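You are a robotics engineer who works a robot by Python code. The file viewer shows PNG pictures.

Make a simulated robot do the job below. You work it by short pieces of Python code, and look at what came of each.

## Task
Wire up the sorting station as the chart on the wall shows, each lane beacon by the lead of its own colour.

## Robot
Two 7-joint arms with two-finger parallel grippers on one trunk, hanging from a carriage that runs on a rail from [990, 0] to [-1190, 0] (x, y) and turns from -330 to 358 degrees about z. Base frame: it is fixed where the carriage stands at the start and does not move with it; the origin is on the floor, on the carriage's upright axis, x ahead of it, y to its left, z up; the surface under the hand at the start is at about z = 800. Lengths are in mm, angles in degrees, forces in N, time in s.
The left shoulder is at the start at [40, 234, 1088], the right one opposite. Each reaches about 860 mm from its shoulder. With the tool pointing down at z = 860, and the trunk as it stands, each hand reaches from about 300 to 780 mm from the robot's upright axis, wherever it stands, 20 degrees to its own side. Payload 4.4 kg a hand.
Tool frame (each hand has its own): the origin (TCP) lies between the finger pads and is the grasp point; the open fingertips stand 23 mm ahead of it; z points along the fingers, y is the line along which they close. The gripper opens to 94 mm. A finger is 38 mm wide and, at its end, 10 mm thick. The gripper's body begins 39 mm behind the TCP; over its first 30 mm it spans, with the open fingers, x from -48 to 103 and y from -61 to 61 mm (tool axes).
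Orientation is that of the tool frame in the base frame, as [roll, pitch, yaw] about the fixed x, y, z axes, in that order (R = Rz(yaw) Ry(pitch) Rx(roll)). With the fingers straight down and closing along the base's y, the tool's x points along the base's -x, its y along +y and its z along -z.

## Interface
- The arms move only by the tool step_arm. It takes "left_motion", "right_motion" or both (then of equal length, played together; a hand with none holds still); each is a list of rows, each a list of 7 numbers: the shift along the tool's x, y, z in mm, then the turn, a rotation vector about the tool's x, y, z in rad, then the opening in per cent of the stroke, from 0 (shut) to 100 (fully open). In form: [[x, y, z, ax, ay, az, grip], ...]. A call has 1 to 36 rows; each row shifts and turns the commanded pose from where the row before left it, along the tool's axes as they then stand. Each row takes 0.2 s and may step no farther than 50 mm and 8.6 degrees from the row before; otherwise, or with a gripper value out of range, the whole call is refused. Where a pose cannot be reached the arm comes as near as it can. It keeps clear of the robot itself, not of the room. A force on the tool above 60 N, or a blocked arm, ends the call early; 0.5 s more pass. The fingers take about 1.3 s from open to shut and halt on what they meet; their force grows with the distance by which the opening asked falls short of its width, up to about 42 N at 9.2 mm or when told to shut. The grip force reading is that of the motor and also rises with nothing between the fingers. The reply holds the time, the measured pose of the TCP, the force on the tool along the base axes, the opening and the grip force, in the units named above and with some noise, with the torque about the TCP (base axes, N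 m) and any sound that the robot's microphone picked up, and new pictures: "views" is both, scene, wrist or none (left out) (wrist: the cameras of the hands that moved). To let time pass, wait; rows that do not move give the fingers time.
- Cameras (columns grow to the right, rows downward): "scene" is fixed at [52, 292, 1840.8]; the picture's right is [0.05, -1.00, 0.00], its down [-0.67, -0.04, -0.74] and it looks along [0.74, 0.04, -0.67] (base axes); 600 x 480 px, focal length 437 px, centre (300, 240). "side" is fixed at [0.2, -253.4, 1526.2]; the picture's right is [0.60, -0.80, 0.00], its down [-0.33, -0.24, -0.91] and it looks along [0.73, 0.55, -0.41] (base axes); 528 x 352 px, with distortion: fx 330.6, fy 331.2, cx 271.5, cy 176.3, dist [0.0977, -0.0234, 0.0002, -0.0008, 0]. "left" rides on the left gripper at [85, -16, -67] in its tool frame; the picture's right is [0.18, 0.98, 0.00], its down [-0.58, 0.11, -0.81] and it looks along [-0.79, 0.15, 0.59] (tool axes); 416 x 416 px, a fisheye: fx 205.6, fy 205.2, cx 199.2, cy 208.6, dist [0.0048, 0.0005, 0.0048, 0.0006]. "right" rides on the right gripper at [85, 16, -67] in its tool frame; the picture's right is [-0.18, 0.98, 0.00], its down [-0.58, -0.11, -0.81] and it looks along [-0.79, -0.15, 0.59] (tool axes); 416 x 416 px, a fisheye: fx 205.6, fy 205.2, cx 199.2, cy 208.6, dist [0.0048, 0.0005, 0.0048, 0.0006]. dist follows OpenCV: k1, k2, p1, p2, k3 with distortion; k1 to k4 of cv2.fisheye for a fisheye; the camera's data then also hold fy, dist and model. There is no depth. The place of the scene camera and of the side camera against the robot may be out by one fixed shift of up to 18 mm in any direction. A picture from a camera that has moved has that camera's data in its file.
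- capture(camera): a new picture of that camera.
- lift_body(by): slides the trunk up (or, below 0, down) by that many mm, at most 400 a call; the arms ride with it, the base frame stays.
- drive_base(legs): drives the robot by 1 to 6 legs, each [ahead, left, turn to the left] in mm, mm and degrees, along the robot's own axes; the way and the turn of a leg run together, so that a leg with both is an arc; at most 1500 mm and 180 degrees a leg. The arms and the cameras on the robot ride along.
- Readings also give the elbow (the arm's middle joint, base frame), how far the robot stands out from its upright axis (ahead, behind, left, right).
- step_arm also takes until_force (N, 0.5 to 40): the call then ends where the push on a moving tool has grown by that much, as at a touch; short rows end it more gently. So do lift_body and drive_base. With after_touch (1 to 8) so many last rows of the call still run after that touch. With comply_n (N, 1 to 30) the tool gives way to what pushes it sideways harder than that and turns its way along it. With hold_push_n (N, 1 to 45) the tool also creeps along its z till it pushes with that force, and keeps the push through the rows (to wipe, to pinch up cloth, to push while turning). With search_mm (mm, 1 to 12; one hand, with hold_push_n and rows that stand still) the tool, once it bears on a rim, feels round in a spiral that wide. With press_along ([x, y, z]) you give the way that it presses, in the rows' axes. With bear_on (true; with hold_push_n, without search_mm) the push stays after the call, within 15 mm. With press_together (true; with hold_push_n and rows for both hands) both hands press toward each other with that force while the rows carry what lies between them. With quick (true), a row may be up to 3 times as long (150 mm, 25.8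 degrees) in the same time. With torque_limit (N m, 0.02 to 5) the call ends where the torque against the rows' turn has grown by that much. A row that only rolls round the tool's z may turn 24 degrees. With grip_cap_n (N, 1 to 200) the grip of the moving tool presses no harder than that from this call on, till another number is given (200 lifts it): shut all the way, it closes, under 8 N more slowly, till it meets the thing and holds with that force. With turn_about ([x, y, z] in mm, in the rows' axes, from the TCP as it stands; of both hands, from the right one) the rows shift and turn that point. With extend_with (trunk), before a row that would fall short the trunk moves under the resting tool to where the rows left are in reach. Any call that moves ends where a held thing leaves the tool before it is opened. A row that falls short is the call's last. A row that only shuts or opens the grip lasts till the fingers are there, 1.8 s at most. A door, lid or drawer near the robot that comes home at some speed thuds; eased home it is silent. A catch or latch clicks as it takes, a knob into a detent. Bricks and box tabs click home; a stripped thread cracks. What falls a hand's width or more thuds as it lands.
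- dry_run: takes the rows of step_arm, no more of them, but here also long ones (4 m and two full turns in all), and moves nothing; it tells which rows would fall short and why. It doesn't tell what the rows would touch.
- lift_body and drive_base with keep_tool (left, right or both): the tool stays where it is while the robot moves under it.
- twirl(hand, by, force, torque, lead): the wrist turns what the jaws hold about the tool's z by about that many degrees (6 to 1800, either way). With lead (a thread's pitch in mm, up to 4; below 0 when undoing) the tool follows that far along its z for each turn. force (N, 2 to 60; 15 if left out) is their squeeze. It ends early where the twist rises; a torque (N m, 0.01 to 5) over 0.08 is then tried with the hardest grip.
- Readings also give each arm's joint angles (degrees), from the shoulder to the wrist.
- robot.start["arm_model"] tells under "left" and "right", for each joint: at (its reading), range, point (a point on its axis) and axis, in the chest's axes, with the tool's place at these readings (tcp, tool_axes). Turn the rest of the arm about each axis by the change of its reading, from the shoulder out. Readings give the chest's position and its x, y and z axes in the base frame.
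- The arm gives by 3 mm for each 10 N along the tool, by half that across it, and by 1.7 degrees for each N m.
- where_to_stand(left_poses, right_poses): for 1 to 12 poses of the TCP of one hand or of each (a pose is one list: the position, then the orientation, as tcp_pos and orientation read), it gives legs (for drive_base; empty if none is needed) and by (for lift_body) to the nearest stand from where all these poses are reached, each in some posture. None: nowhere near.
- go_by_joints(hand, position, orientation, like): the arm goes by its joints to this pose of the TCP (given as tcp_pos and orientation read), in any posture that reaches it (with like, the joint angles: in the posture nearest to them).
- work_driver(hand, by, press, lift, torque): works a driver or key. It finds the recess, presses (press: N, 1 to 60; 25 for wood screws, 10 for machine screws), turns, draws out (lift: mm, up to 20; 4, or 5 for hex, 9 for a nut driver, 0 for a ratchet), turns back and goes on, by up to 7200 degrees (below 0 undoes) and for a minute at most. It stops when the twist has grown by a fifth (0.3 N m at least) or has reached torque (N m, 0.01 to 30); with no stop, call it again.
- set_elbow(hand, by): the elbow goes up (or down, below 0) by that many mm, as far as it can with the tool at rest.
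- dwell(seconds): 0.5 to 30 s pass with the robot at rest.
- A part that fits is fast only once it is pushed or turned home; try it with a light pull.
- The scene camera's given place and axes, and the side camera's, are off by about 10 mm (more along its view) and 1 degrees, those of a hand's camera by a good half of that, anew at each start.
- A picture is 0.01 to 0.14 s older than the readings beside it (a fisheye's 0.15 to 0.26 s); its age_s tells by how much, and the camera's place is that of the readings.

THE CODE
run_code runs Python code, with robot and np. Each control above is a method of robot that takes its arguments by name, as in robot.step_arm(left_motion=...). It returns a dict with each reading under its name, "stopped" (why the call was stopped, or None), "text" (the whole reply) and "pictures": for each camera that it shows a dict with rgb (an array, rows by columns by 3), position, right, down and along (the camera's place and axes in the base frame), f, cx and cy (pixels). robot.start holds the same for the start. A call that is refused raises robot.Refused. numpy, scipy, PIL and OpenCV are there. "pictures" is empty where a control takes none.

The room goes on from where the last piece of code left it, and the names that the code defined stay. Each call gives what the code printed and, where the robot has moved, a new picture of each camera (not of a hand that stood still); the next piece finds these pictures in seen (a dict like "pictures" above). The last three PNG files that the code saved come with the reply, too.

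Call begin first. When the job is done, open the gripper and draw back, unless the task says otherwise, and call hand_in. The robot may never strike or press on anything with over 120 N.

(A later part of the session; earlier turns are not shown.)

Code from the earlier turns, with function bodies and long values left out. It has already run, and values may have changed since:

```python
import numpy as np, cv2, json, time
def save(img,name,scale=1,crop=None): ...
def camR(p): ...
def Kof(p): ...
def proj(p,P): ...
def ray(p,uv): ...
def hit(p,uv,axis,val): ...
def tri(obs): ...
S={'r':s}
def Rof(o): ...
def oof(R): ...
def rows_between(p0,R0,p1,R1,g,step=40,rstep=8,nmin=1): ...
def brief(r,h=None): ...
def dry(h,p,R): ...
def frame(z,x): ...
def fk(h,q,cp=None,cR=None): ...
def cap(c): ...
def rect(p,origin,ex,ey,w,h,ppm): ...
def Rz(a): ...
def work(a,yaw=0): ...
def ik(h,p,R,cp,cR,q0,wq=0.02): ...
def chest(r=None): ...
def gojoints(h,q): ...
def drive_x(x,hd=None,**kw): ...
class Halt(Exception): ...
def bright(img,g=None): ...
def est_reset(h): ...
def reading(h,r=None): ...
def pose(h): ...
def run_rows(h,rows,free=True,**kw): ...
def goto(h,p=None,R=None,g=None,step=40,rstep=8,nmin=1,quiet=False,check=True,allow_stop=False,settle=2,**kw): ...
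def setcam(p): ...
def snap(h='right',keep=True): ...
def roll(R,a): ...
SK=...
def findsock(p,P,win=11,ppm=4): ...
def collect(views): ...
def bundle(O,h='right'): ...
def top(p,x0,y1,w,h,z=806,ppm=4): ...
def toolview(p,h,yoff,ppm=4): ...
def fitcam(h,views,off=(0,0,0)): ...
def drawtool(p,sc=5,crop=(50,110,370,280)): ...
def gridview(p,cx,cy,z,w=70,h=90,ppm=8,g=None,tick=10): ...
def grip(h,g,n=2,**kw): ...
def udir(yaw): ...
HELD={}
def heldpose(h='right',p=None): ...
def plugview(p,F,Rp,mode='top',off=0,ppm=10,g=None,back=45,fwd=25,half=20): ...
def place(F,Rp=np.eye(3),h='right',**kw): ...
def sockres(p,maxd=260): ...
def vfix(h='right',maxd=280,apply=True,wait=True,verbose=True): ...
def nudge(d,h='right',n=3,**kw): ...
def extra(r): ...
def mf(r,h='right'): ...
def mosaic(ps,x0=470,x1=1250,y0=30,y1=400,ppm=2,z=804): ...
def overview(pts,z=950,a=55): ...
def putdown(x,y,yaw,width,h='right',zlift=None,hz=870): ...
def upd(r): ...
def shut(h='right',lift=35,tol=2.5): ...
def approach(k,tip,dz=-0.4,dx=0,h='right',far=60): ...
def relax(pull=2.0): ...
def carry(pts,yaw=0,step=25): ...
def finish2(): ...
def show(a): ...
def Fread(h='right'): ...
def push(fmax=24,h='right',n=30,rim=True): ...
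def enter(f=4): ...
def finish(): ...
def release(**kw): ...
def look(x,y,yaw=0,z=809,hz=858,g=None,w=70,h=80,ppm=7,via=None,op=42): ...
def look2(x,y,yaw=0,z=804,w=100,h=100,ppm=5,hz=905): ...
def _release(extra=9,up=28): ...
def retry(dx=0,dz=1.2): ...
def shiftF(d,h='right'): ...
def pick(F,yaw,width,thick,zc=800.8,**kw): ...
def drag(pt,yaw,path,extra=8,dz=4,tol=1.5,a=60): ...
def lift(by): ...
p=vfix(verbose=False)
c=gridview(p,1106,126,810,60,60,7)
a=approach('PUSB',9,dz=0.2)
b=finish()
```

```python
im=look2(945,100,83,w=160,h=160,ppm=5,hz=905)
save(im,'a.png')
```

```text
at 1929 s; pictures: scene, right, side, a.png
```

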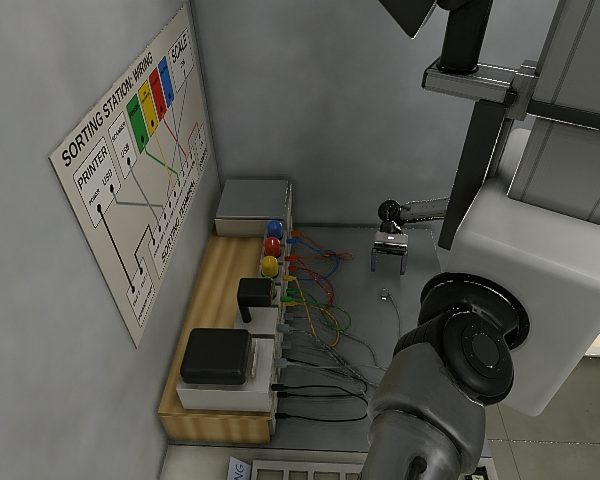

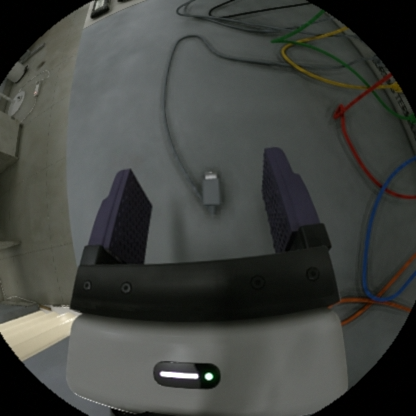

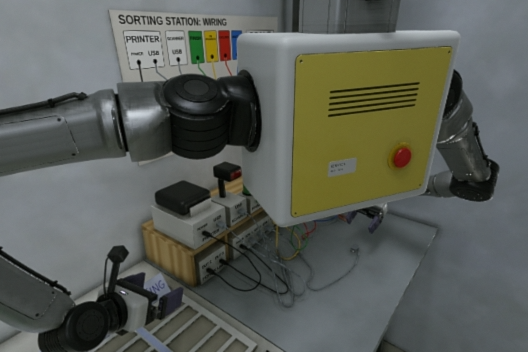

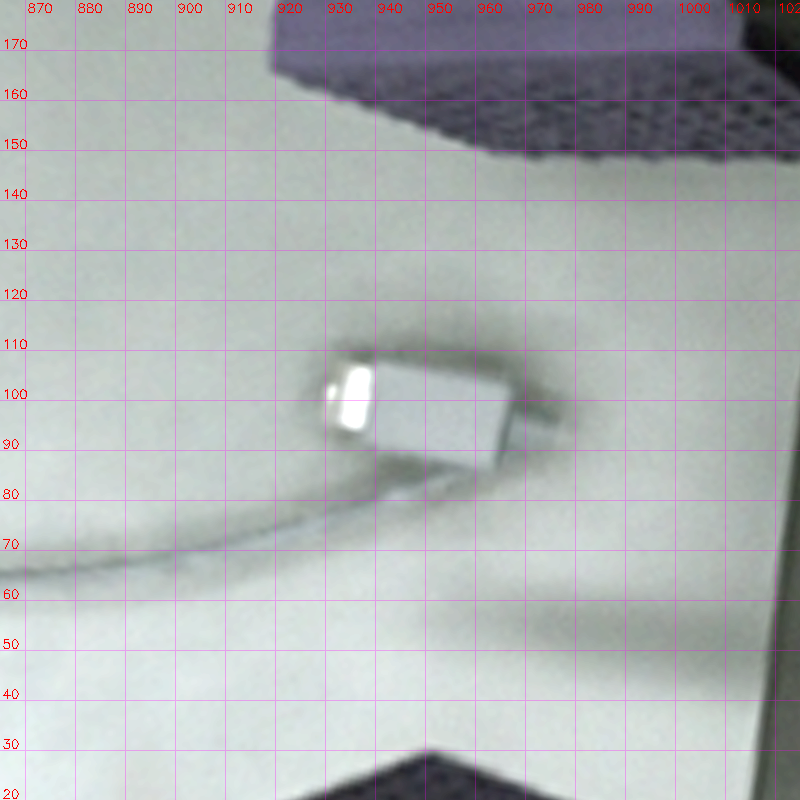

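```python
im=look(942,99,82,z=810.8,op=50,w=90,h=80,ppm=8)
save(im,'a.png')
im2=gridview(S['look'],950,95,803.6,90,80,8)
save(im2,'b.png')
```

```text
at 1932 s; pictures: scene, right, side, a.png, b.png
```

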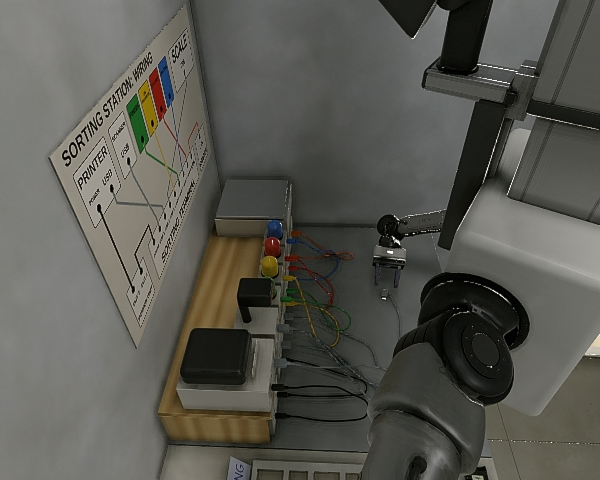

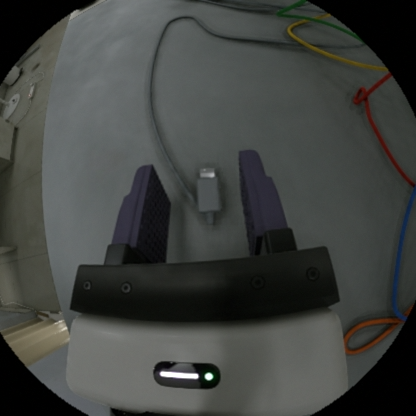

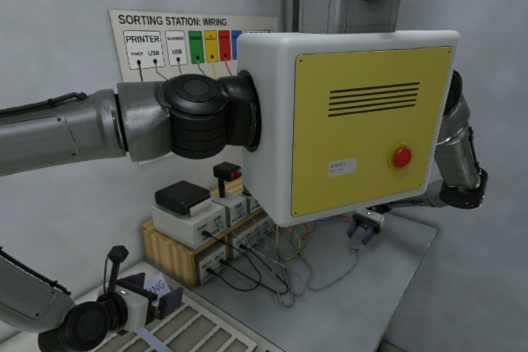

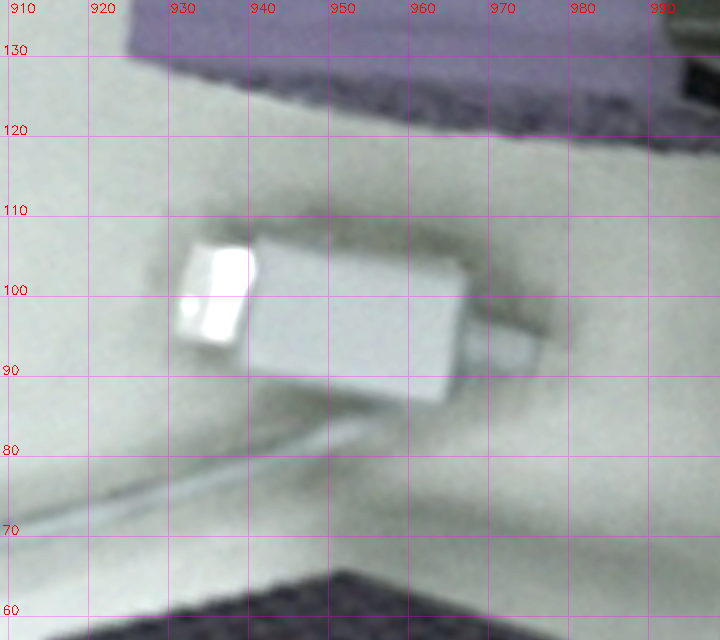

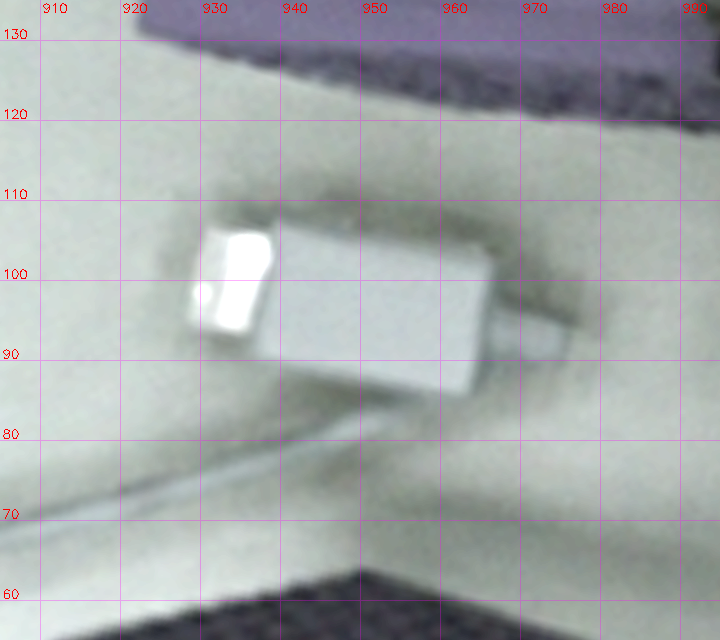

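```python
r=pick((940.3,99.5),81,18,9,zc=805.0,a=45,back=8,extra=8,lift=8)
brief(S['r'])
p=snap('right',keep=False)
save(bright(p['rgb']),'a.png',2)
```

```text
grip width 16.7 [-0.2, -0.1, 0.1]
l p [280.2, 269.2, 1019.1] o [-179.8, -70.1, 9.9] F [-0.7, 0.1, 0.3] w 94.0 gf 0.0 el [8.3, 333.6, 1367.0] q [-61, 90, -33, 123, 55, 50, 148]
r p [950.3, 97.5, 841.5] o [-179.7, -44.9, 171.0] F [0.3, -0.4, 0.0] w 16.7 gf 41.9 el [981.2, -189.1, 1123.7] q [0, 46, -30, 83, -89, 74, -112]
at 1938 s; pictures: scene, right, side, a.png
```

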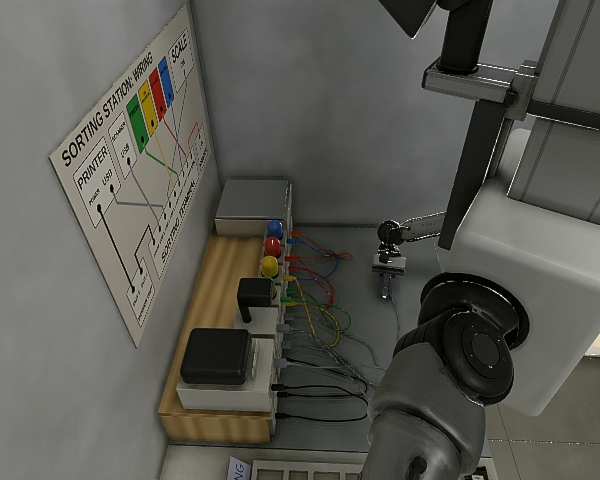

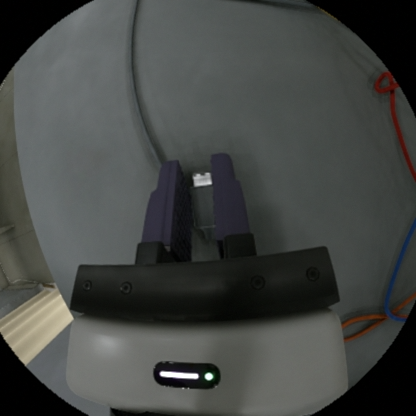

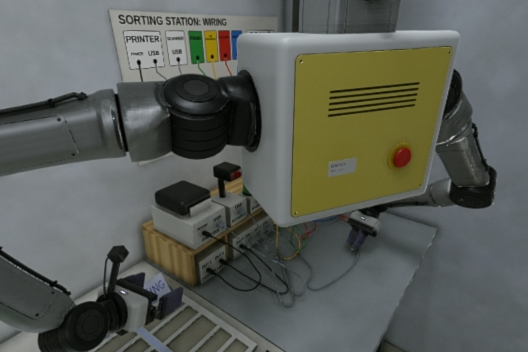

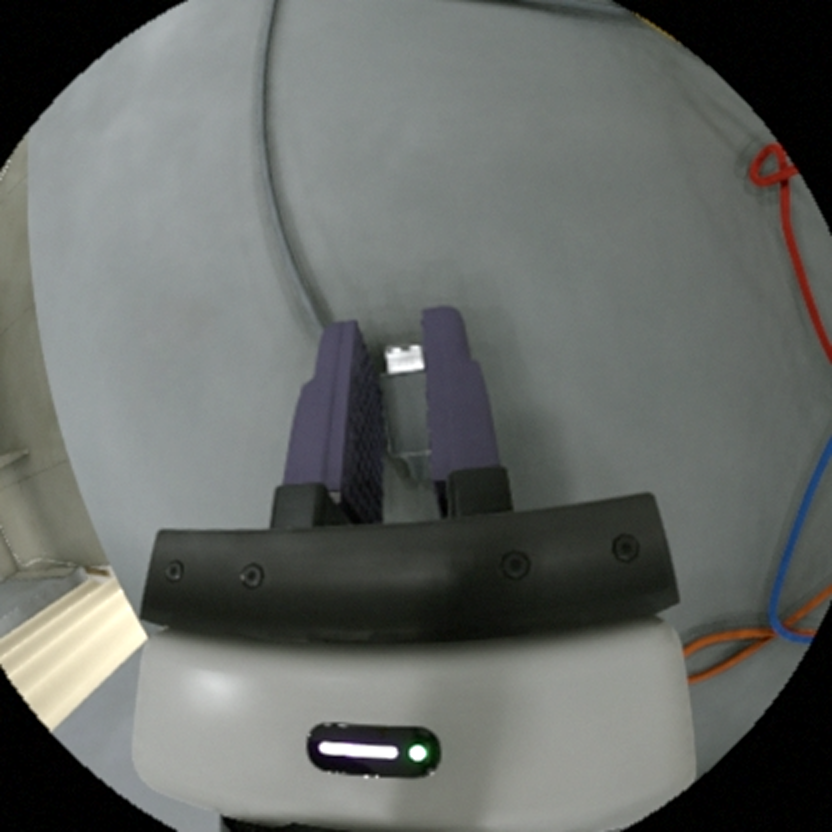

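```python
J=np.array([976,93.5,0])
z=heldpose()[0][2]
for yw in [60,35,10,-15,-25]:
    Fp=J+36*udir(yw);Fp[2]=z
    r=place(Fp,Rz(yw),step=15,quiet=True,until_force=5)
print(r['right_width'],r['right_force'])
putdown(Fp[0],Fp[1],-25,18)
im=look(Fp[0],Fp[1],-25,z=810.8,op=50,w=90,h=90,ppm=8)
save(im,'a.png')
```

```text
16.7 [-0.1, 0.2, -0.3]
put at [991.32 126.36 806.52] [-0.3, -0.3, -0.5]
at 1952 s; pictures: scene, right, side, a.png
```

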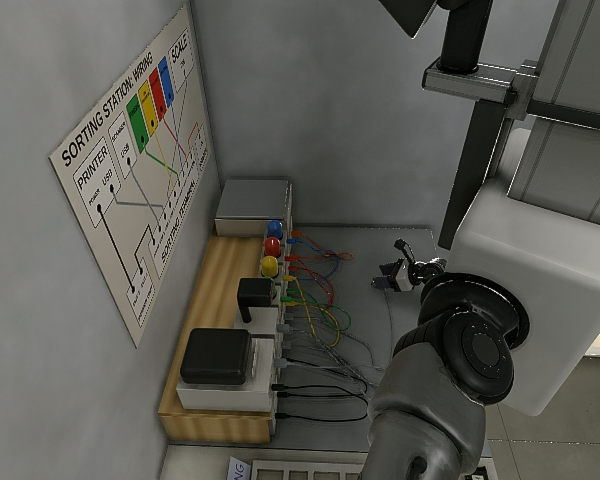

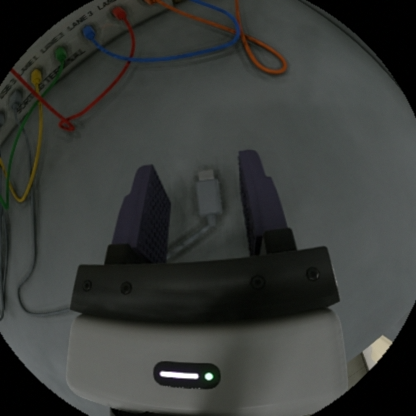

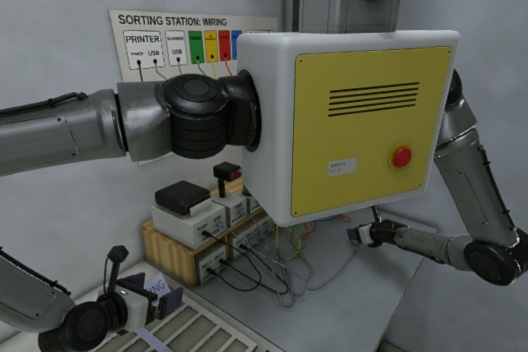

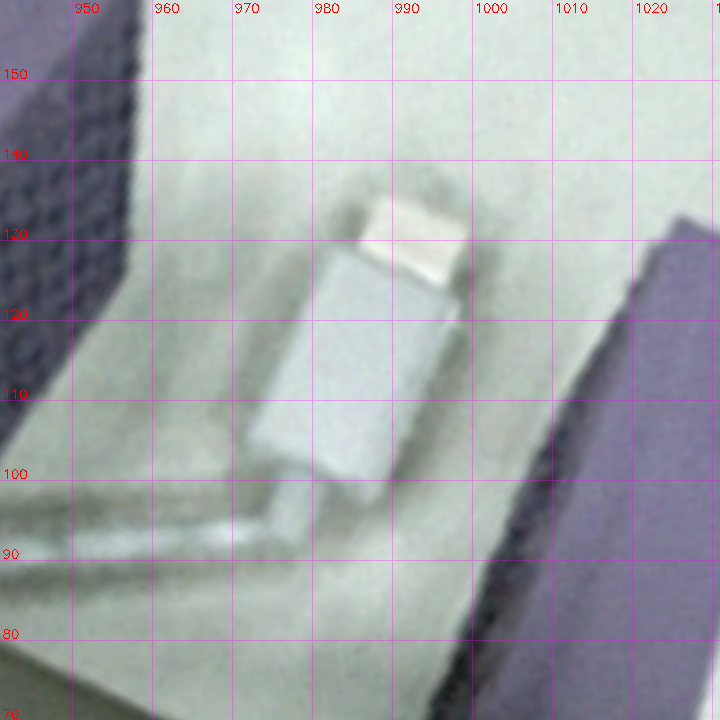

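```python
r=pick((990.7,125.7),-23.6,18,9)
brief(S['r'])
carry([[1010,130,900]],yaw=-10)
# check reach of the coming poses
Rr=Rz(0)@HELD['right']['R'].T
for Fq in [[1155,200,985],[1155,338,978],[1155,400,978]]:
    P=np.array(Fq,float)-Rr@HELD['right']['F'];print(P)
p=snap('right',keep=False)
save(bright(p['rgb']),'a.png',2)
```

```text
grip width 16.5 [0.7, 0.3, -0.2]
l p [280.4, 269.1, 1019.1] o [-179.8, -70.1, 9.9] F [1.0, -0.4, 0.1] w 94.0 gf 0.0 el [7.6, 329.8, 1362.7] q [-61, 90, -33, 123, 55, 50, 149]
r p [978.2, 96.5, 864.3] o [-179.7, -60.1, 66.2] F [0.7, 0.2, 0.7] w 16.5 gf 42.5 el [768.0, -287.2, 1080.9] q [-33, 19, 4, 103, -135, 12, -28]
[1155.    168.74 1007.45]
[1155.    306.74 1000.45]
[1155.    368.74 1000.45]
at 1963 s; pictures: scene, right, side, a.png
```

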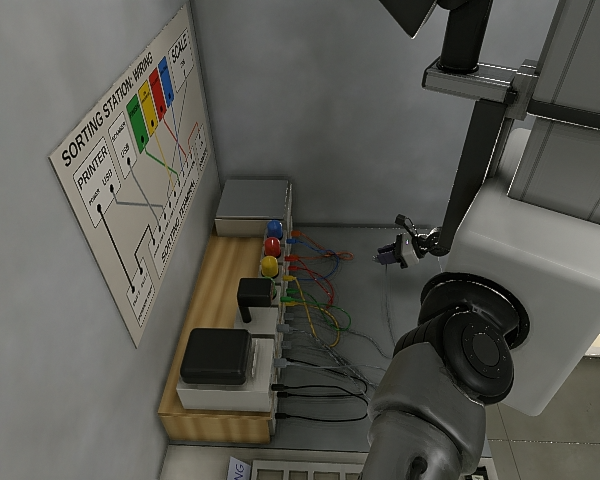

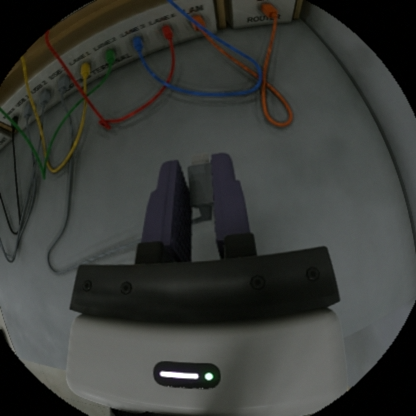

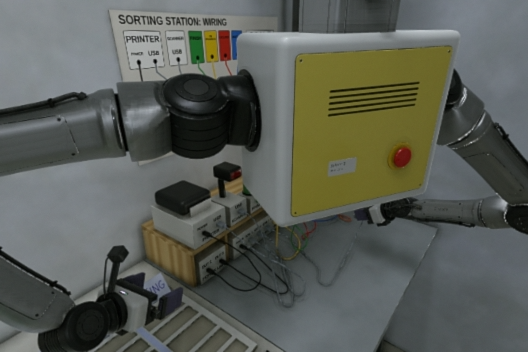

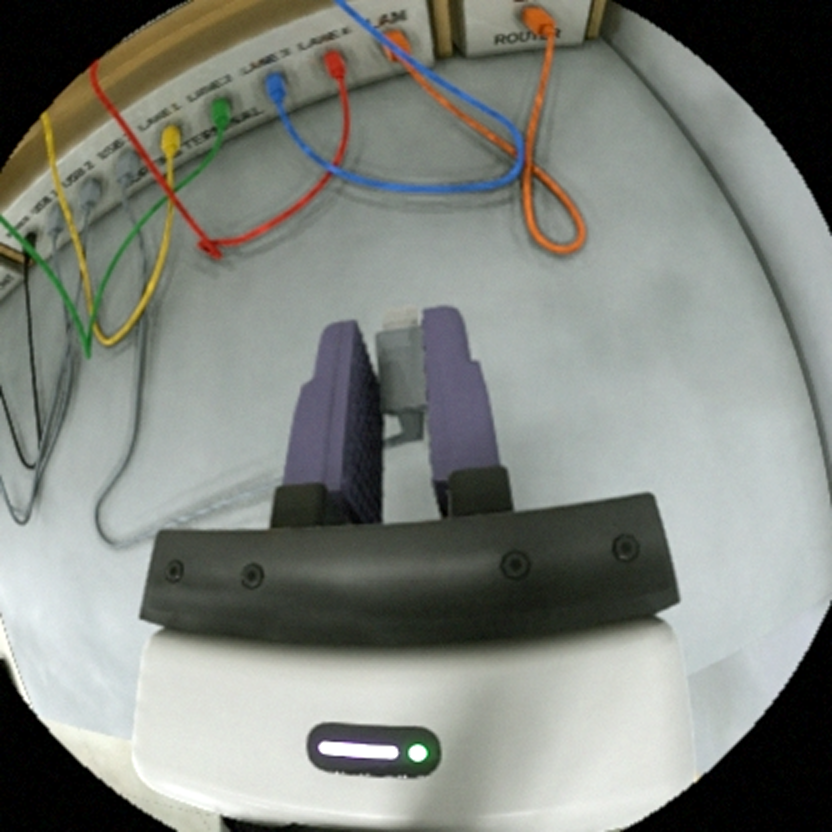

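```python
carry([[1050,160,985],[1155,230,990]],yaw=0)
brief(S['r'])
p=snap('right',keep=False)
save(bright(p['rgb']),'a.png',2)
```

```text
l p [280.3, 269.0, 1019.1] o [-179.8, -70.1, 9.9] F [0.3, 0.4, 0.5] w 94.0 gf 0.0 el [10.2, 333.6, 1363.5] q [-61, 90, -33, 123, 55, 50, 149]
r p [1155.2, 197.9, 1012.1] o [-179.8, -60.1, 89.9] F [-0.5, 0.2, -0.9] w 16.5 gf 42.4 el [1092.2, -183.4, 1305.6] q [42, 76, -83, 92, -144, -11, 33]
at 1973 s; pictures: scene, right, side, a.png
```

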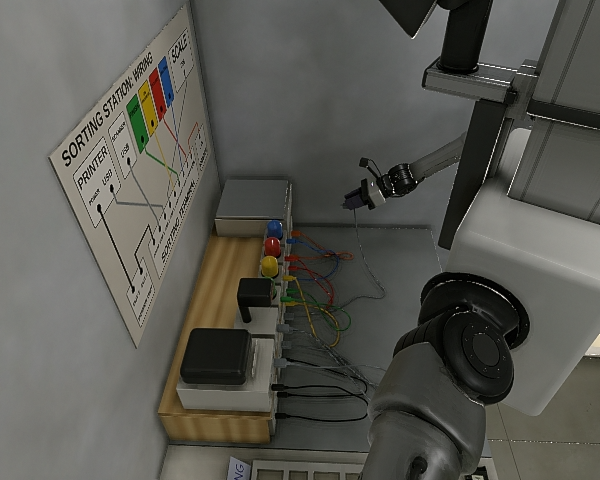

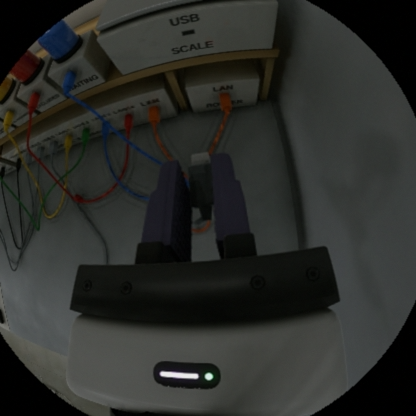

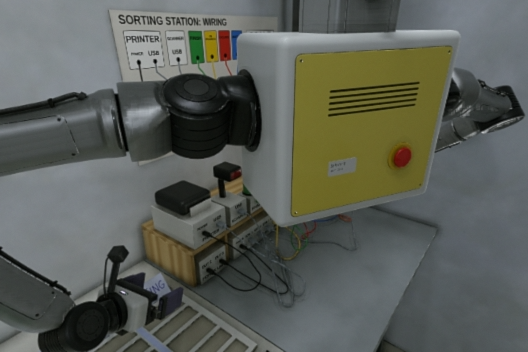

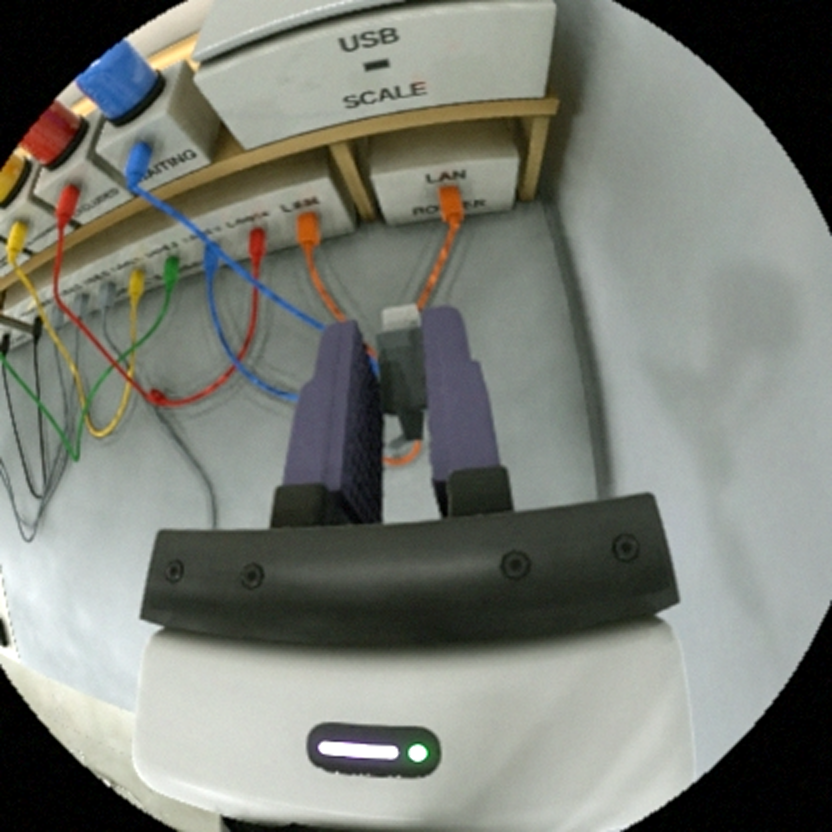

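```python
im=approach('SCALE',9,dz=0.2)
brief(S['r'])
save(im,'a.png')
p=snap('right',keep=False)
save(bright(p['rgb'][90:250,120:280]),'b.png',5)
```

```text
vfix ['SCALE'] [ 0.69  0.05 -0.06 -0.   -0.01 -0.02] rms 0.37
vfix: no sockets
pre [ -0.14 -11.93   0.06] w 16.5
l p [280.4, 269.1, 1019.1] o [-179.8, -70.1, 9.9] F [0.0, -0.4, 0.0] w 94.0 gf 0.1 el [8.0, 334.1, 1365.4] q [-61, 90, -33, 123, 55, 50, 149]
r p [1154.3, 355.1, 1001.0] o [-179.8, -60.1, 89.9] F [-0.2, 0.1, -1.0] w 16.5 gf 42.0 el [1097.6, -40.4, 1276.8] q [62, 55, -100, 74, -139, -8, 37]
at 1978 s; pictures: scene, right, side, a.png, b.png
```

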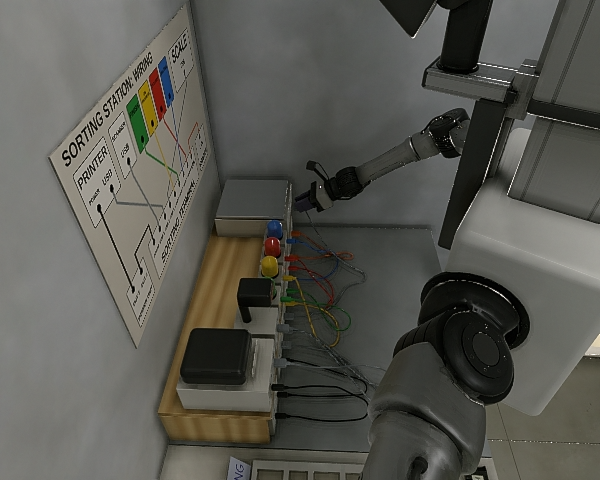

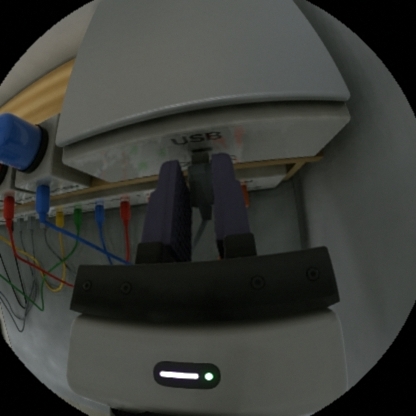

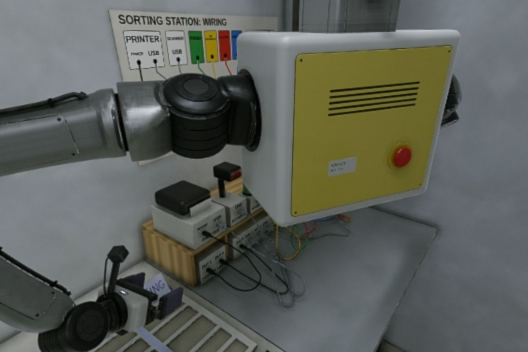

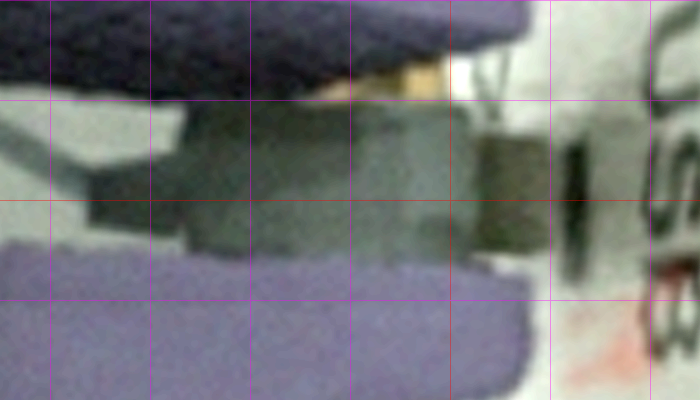

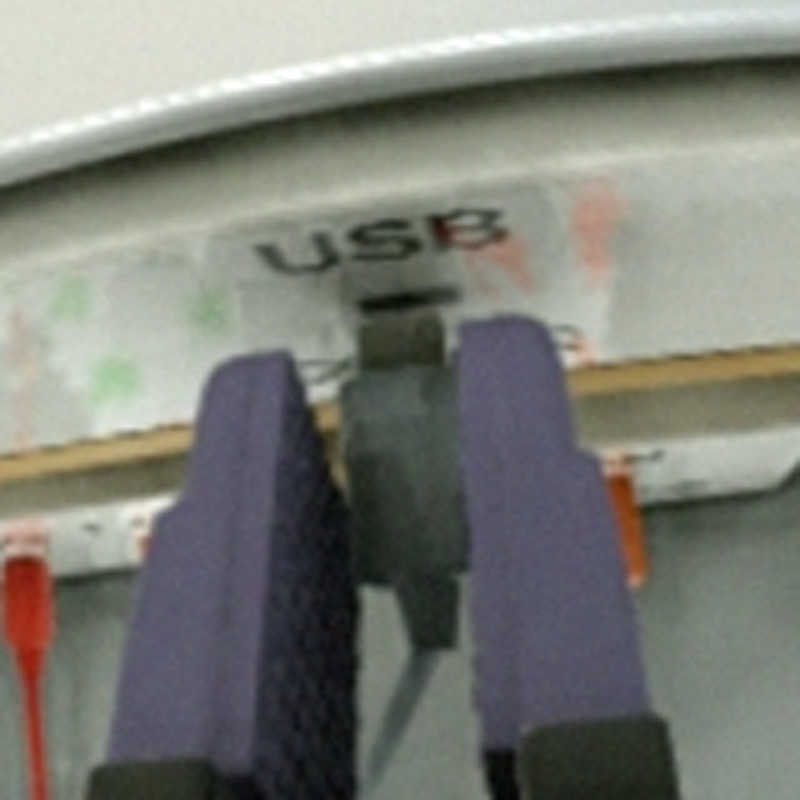

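```python
S['T']=S['T']+[1.4,0,0]
nudge([1.4,0,0])
p=snap('right',keep=False)
F,Rp=heldpose()
print(F-S['T'])
save(plugview(p,F,Rp,'top',0),'a.png')
```

```text
[ -0.14 -11.93   0.06]
at 1979 s; pictures: scene, side, a.png
```

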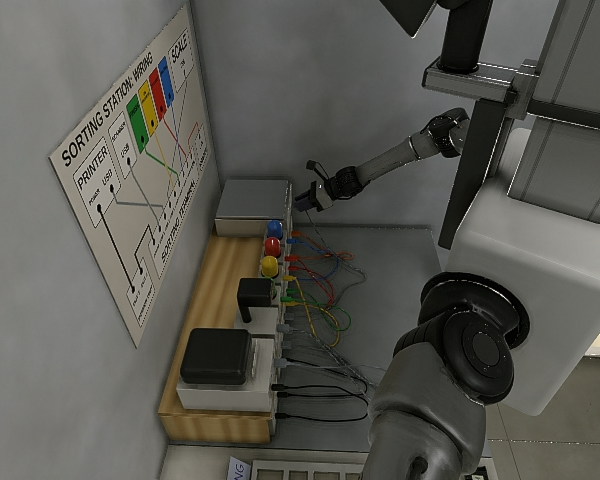

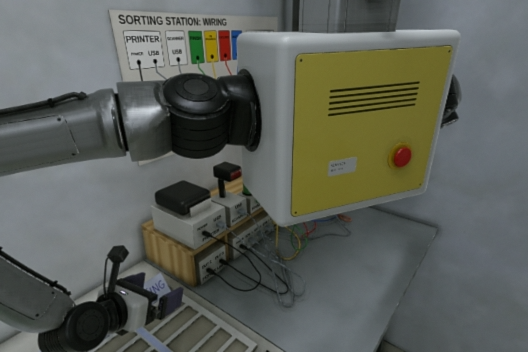

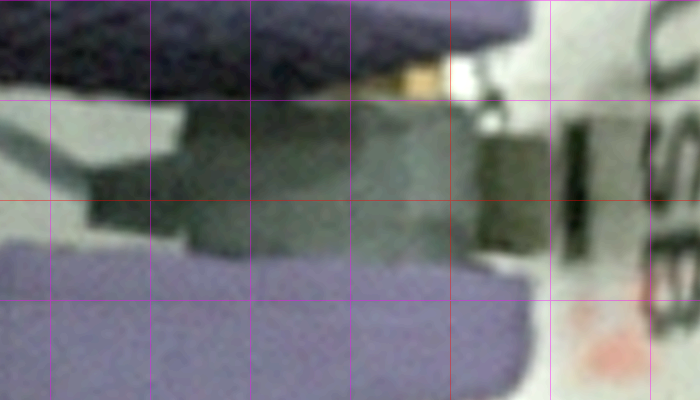

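```python
im=finish()
if im is not None: save(im,'a.png')
brief(S['r'])
```

```text
entered 1.3 [-0.1  -2.38  0.05]
  heard: snap t 1989.2
7.7(-0,-4,1) 7.7(-1,-6,2) 4.7(-1,-8,3) 4.6(-1,-9,1) 4.9(-2,-10,2) 4.4(-3,-12,3) -0.2(-1,-10,2) -0.5(-0,-9,-0) -0.6(-2,-12,3)
pull [ 1.01  2.53 -4.02] [1154.5, 367.4, 999.9] steps 3
held True F-T [-2.23  0.64 -0.75] [ 1.02  0.23 -3.3 ]
l p [280.1, 269.3, 1019.9] o [-179.8, -70.0, 9.9] F [0.1, -0.1, -0.1] w 94.0 gf 0.1 el [8.0, 334.1, 1365.4] q [-61, 90, -33, 123, 55, 50, 149]
r p [1154.7, 322.0, 1049.8] o [-179.9, -59.9, 89.9] F [-0.8, -0.1, -0.9] w 39.7 gf 0.0 el [1109.0, -85.5, 1314.1] q [68, 63, -103, 86, -138, -4, 37]
at 2003 s; pictures: scene, right, side, a.png
```

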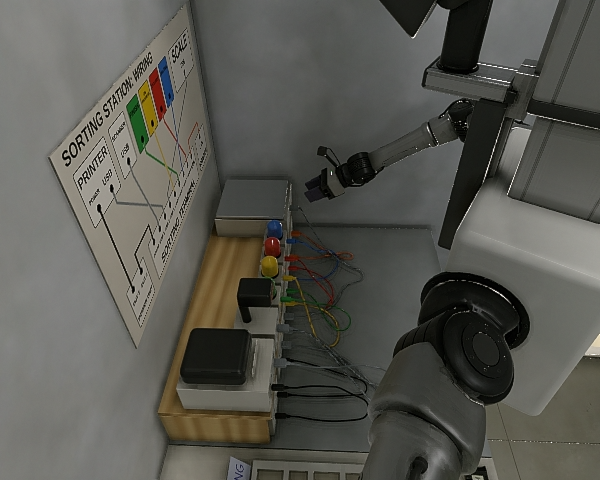

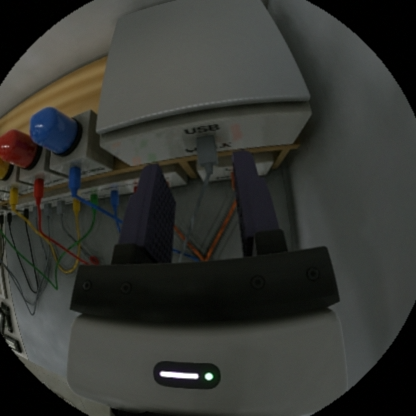

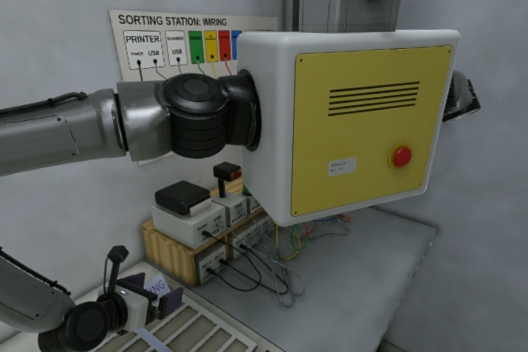

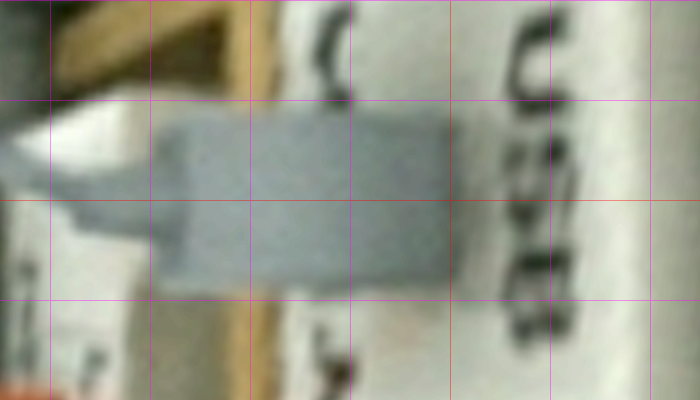

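```python
goto('right',[1150,235,1045],work(60),g=100,quiet=True)
PS=[]
for x in [1120,1000,880,760,640,540]:
    try:
        goto('right',[x,225,1030],work(62),quiet=True)
    except Halt as e:
        print(x,e);break
    upd(robot.dwell(seconds=0.5))
    PS.append(snap('right',keep=False))
brief(S['r'])
ims=[bright(p['rgb'][:230]) for p in PS]
import cv2
ims=[cv2.resize(np.asarray(i),None,fx=2.2,fy=2.2,interpolation=cv2.INTER_CUBIC) for i in ims]
for j in range(0,len(ims),2):
    save(np.vstack(ims[j:j+2]),'c%d.png'%j)
```

```text
640 right hand would fall short: row 2, 3 (row 2: the arm would meet the robot's body; short by 40.0 mm and 0.0 degrees; another posture of the arm reaches the last pose; with extend_with the robot looks for a place from which the rows are in reach)
l p [279.7, 267.5, 1019.7] o [-179.8, -70.0, 9.9] F [0.1, 0.5, 0.3] w 94.0 gf 0.2 el [8.0, 334.1, 1365.4] q [-61, 90, -32, 123, 55, 50, 149]
r p [759.6, 224.0, 1030.7] o [180.0, -61.9, 89.9] F [-0.4, 0.8, 0.7] w 93.7 gf 0.1 el [640.1, -219.0, 1062.0] q [-32, -2, -12, 134, -161, 47, -31]
at 2012 s; pictures: scene, right, side, c0.png, c2.png
```

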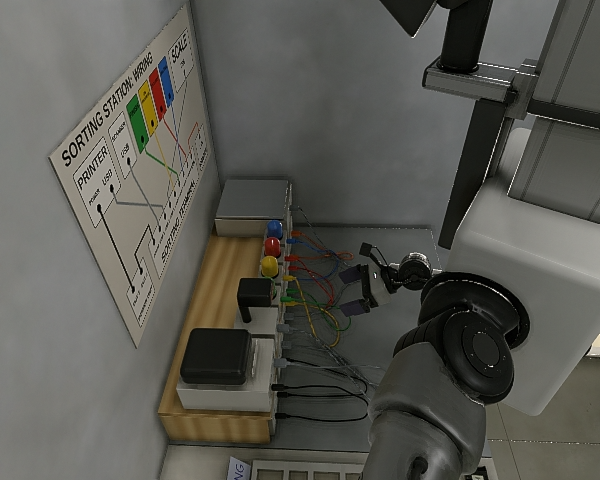

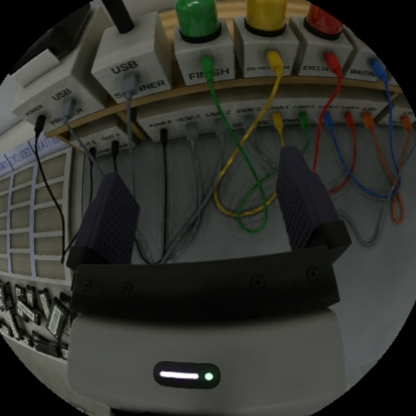

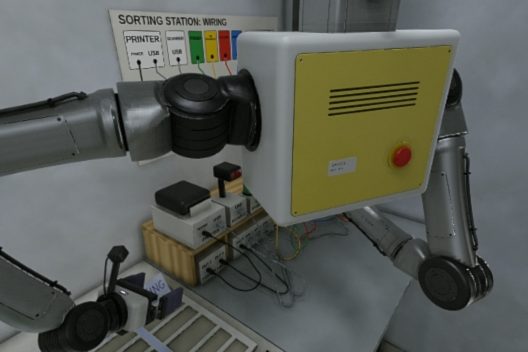

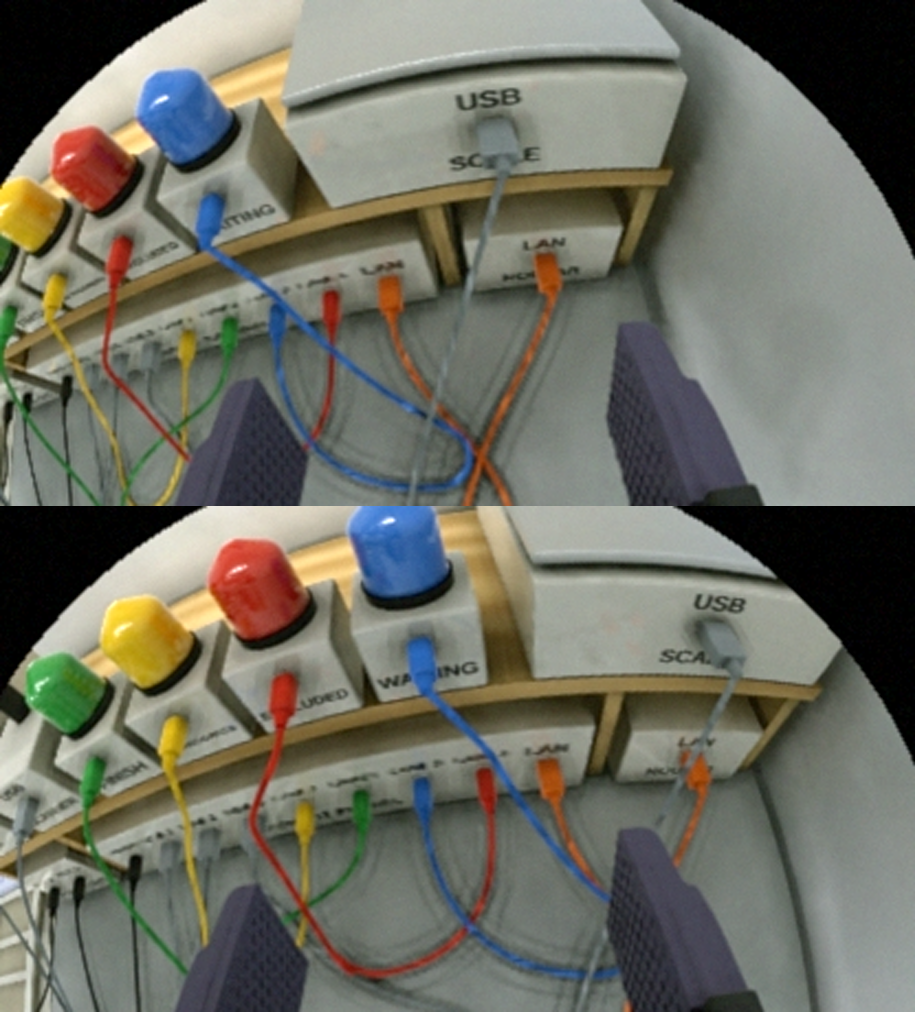

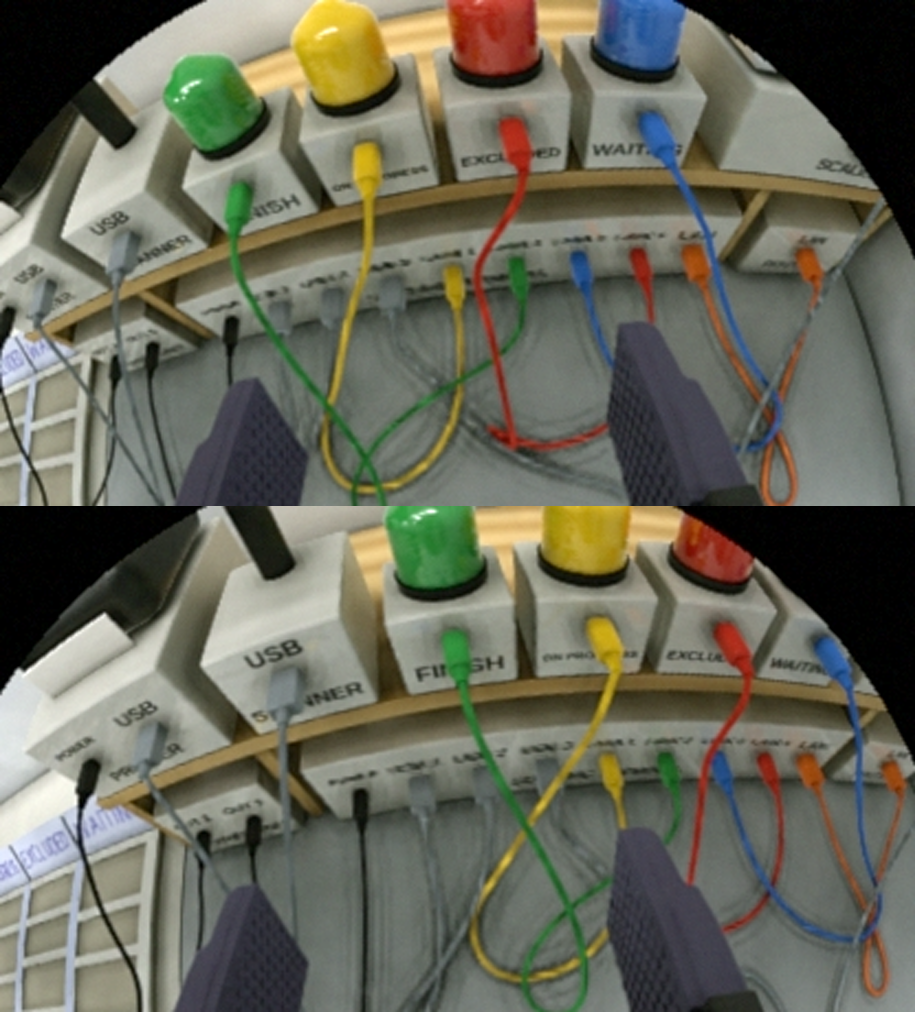

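```python
goto('right',[770,200,1045],work(60),quiet=True)
sc=robot.capture(camera='left')['pictures']['left']
save(bright(sc['rgb']),'l.png',2)
```

```text
at 2013 s; pictures: scene, right, side, l.png
```

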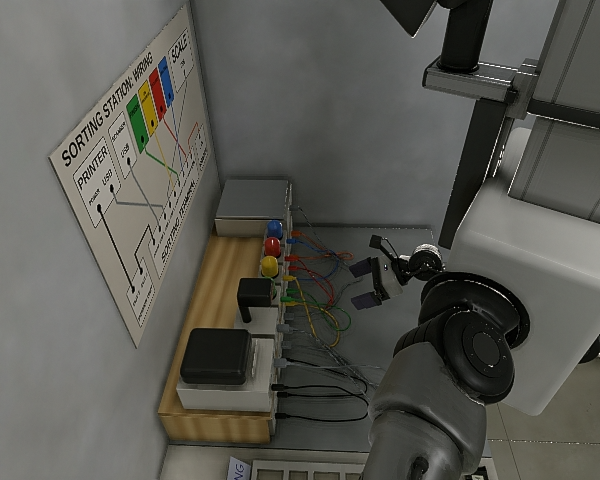

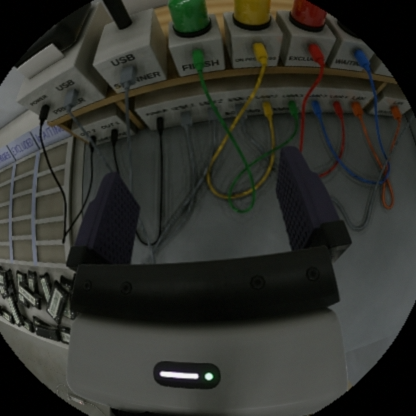

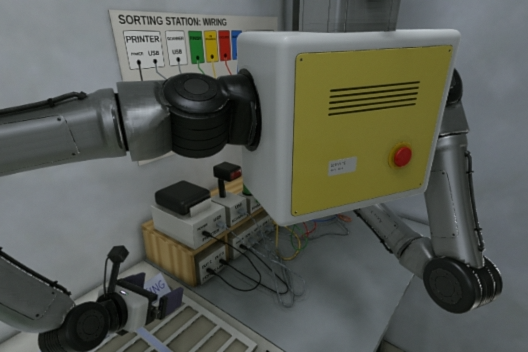

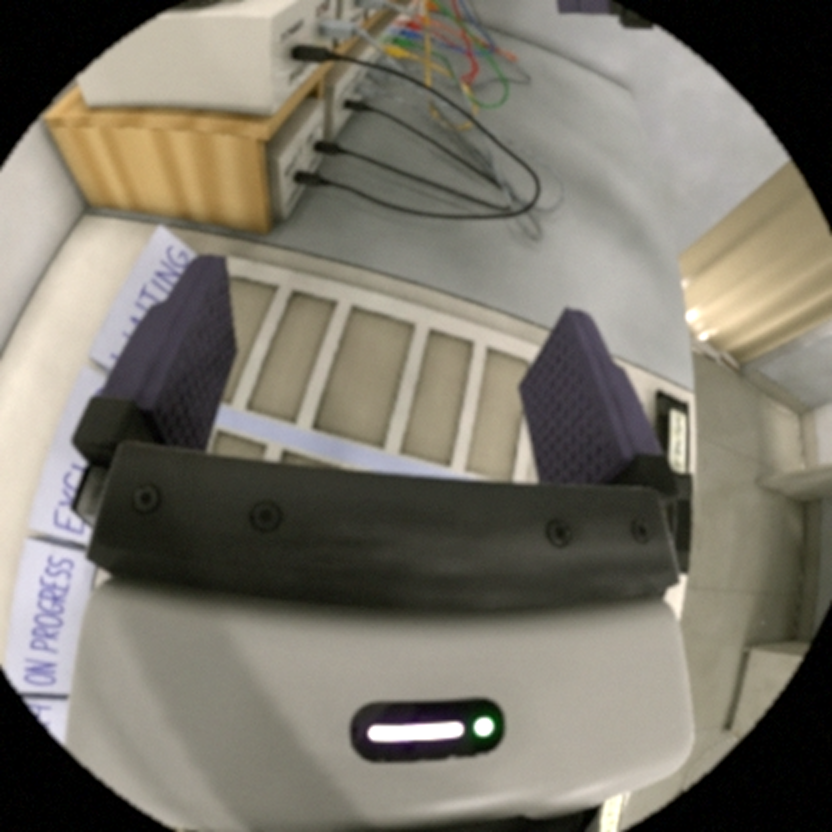

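```python
drive_x(356)
est_reset('right')
upd(robot.dwell(seconds=0.5))
PS.append(snap('right',keep=False))
goto('right',[650,130,1000],work(50),quiet=True)
upd(robot.dwell(seconds=0.5))
p=snap('right',keep=False);PT=p
save(bright(p['rgb']),'a.png',2.4)
save(bright(PS[-1]['rgb']),'b.png',2.4)
# flushness tiles
tiles=[]
for k,T in SK.items():
    best=min(PS,key=lambda q:abs(q['position'][0]-T[0]))
    im=plugview(best,T,np.eye(3),'top',3,ppm=4,back=45,fwd=15,half=18)
    im=np.ascontiguousarray(im);cv2.putText(im,k,(3,14),cv2.FONT_HERSHEY_SIMPLEX,0.5,(255,255,0),1)
    tiles.append(im)
save(np.vstack([np.hstack(tiles[i:i+4]) for i in range(0,20,4)]),'c.png')
```

```text
l p [120.7, 268.2, 1021.3] o [-179.8, -70.0, 9.9] F [-0.6, -0.7, 0.5] w 94.0 gf 0.1 el [-153.5, 333.0, 1361.9] q [-61, 90, -32, 123, 55, 50, 149]
r p [612.2, 198.8, 1044.1] o [179.9, -60.1, 90.4] F [0.0, -0.5, -0.2] w 93.7 gf 0.1 el [470.6, -225.2, 1068.6] q [-34, -3, -8, 139, -157, 52, -34]
[359.0, 0.2, 60.7] [359.1, 0.7, 1397.9] [352.0, 212.0, 678.0, 295.0]
at 2017 s; pictures: scene, right, left, side, a.png, b.png, c.png
```

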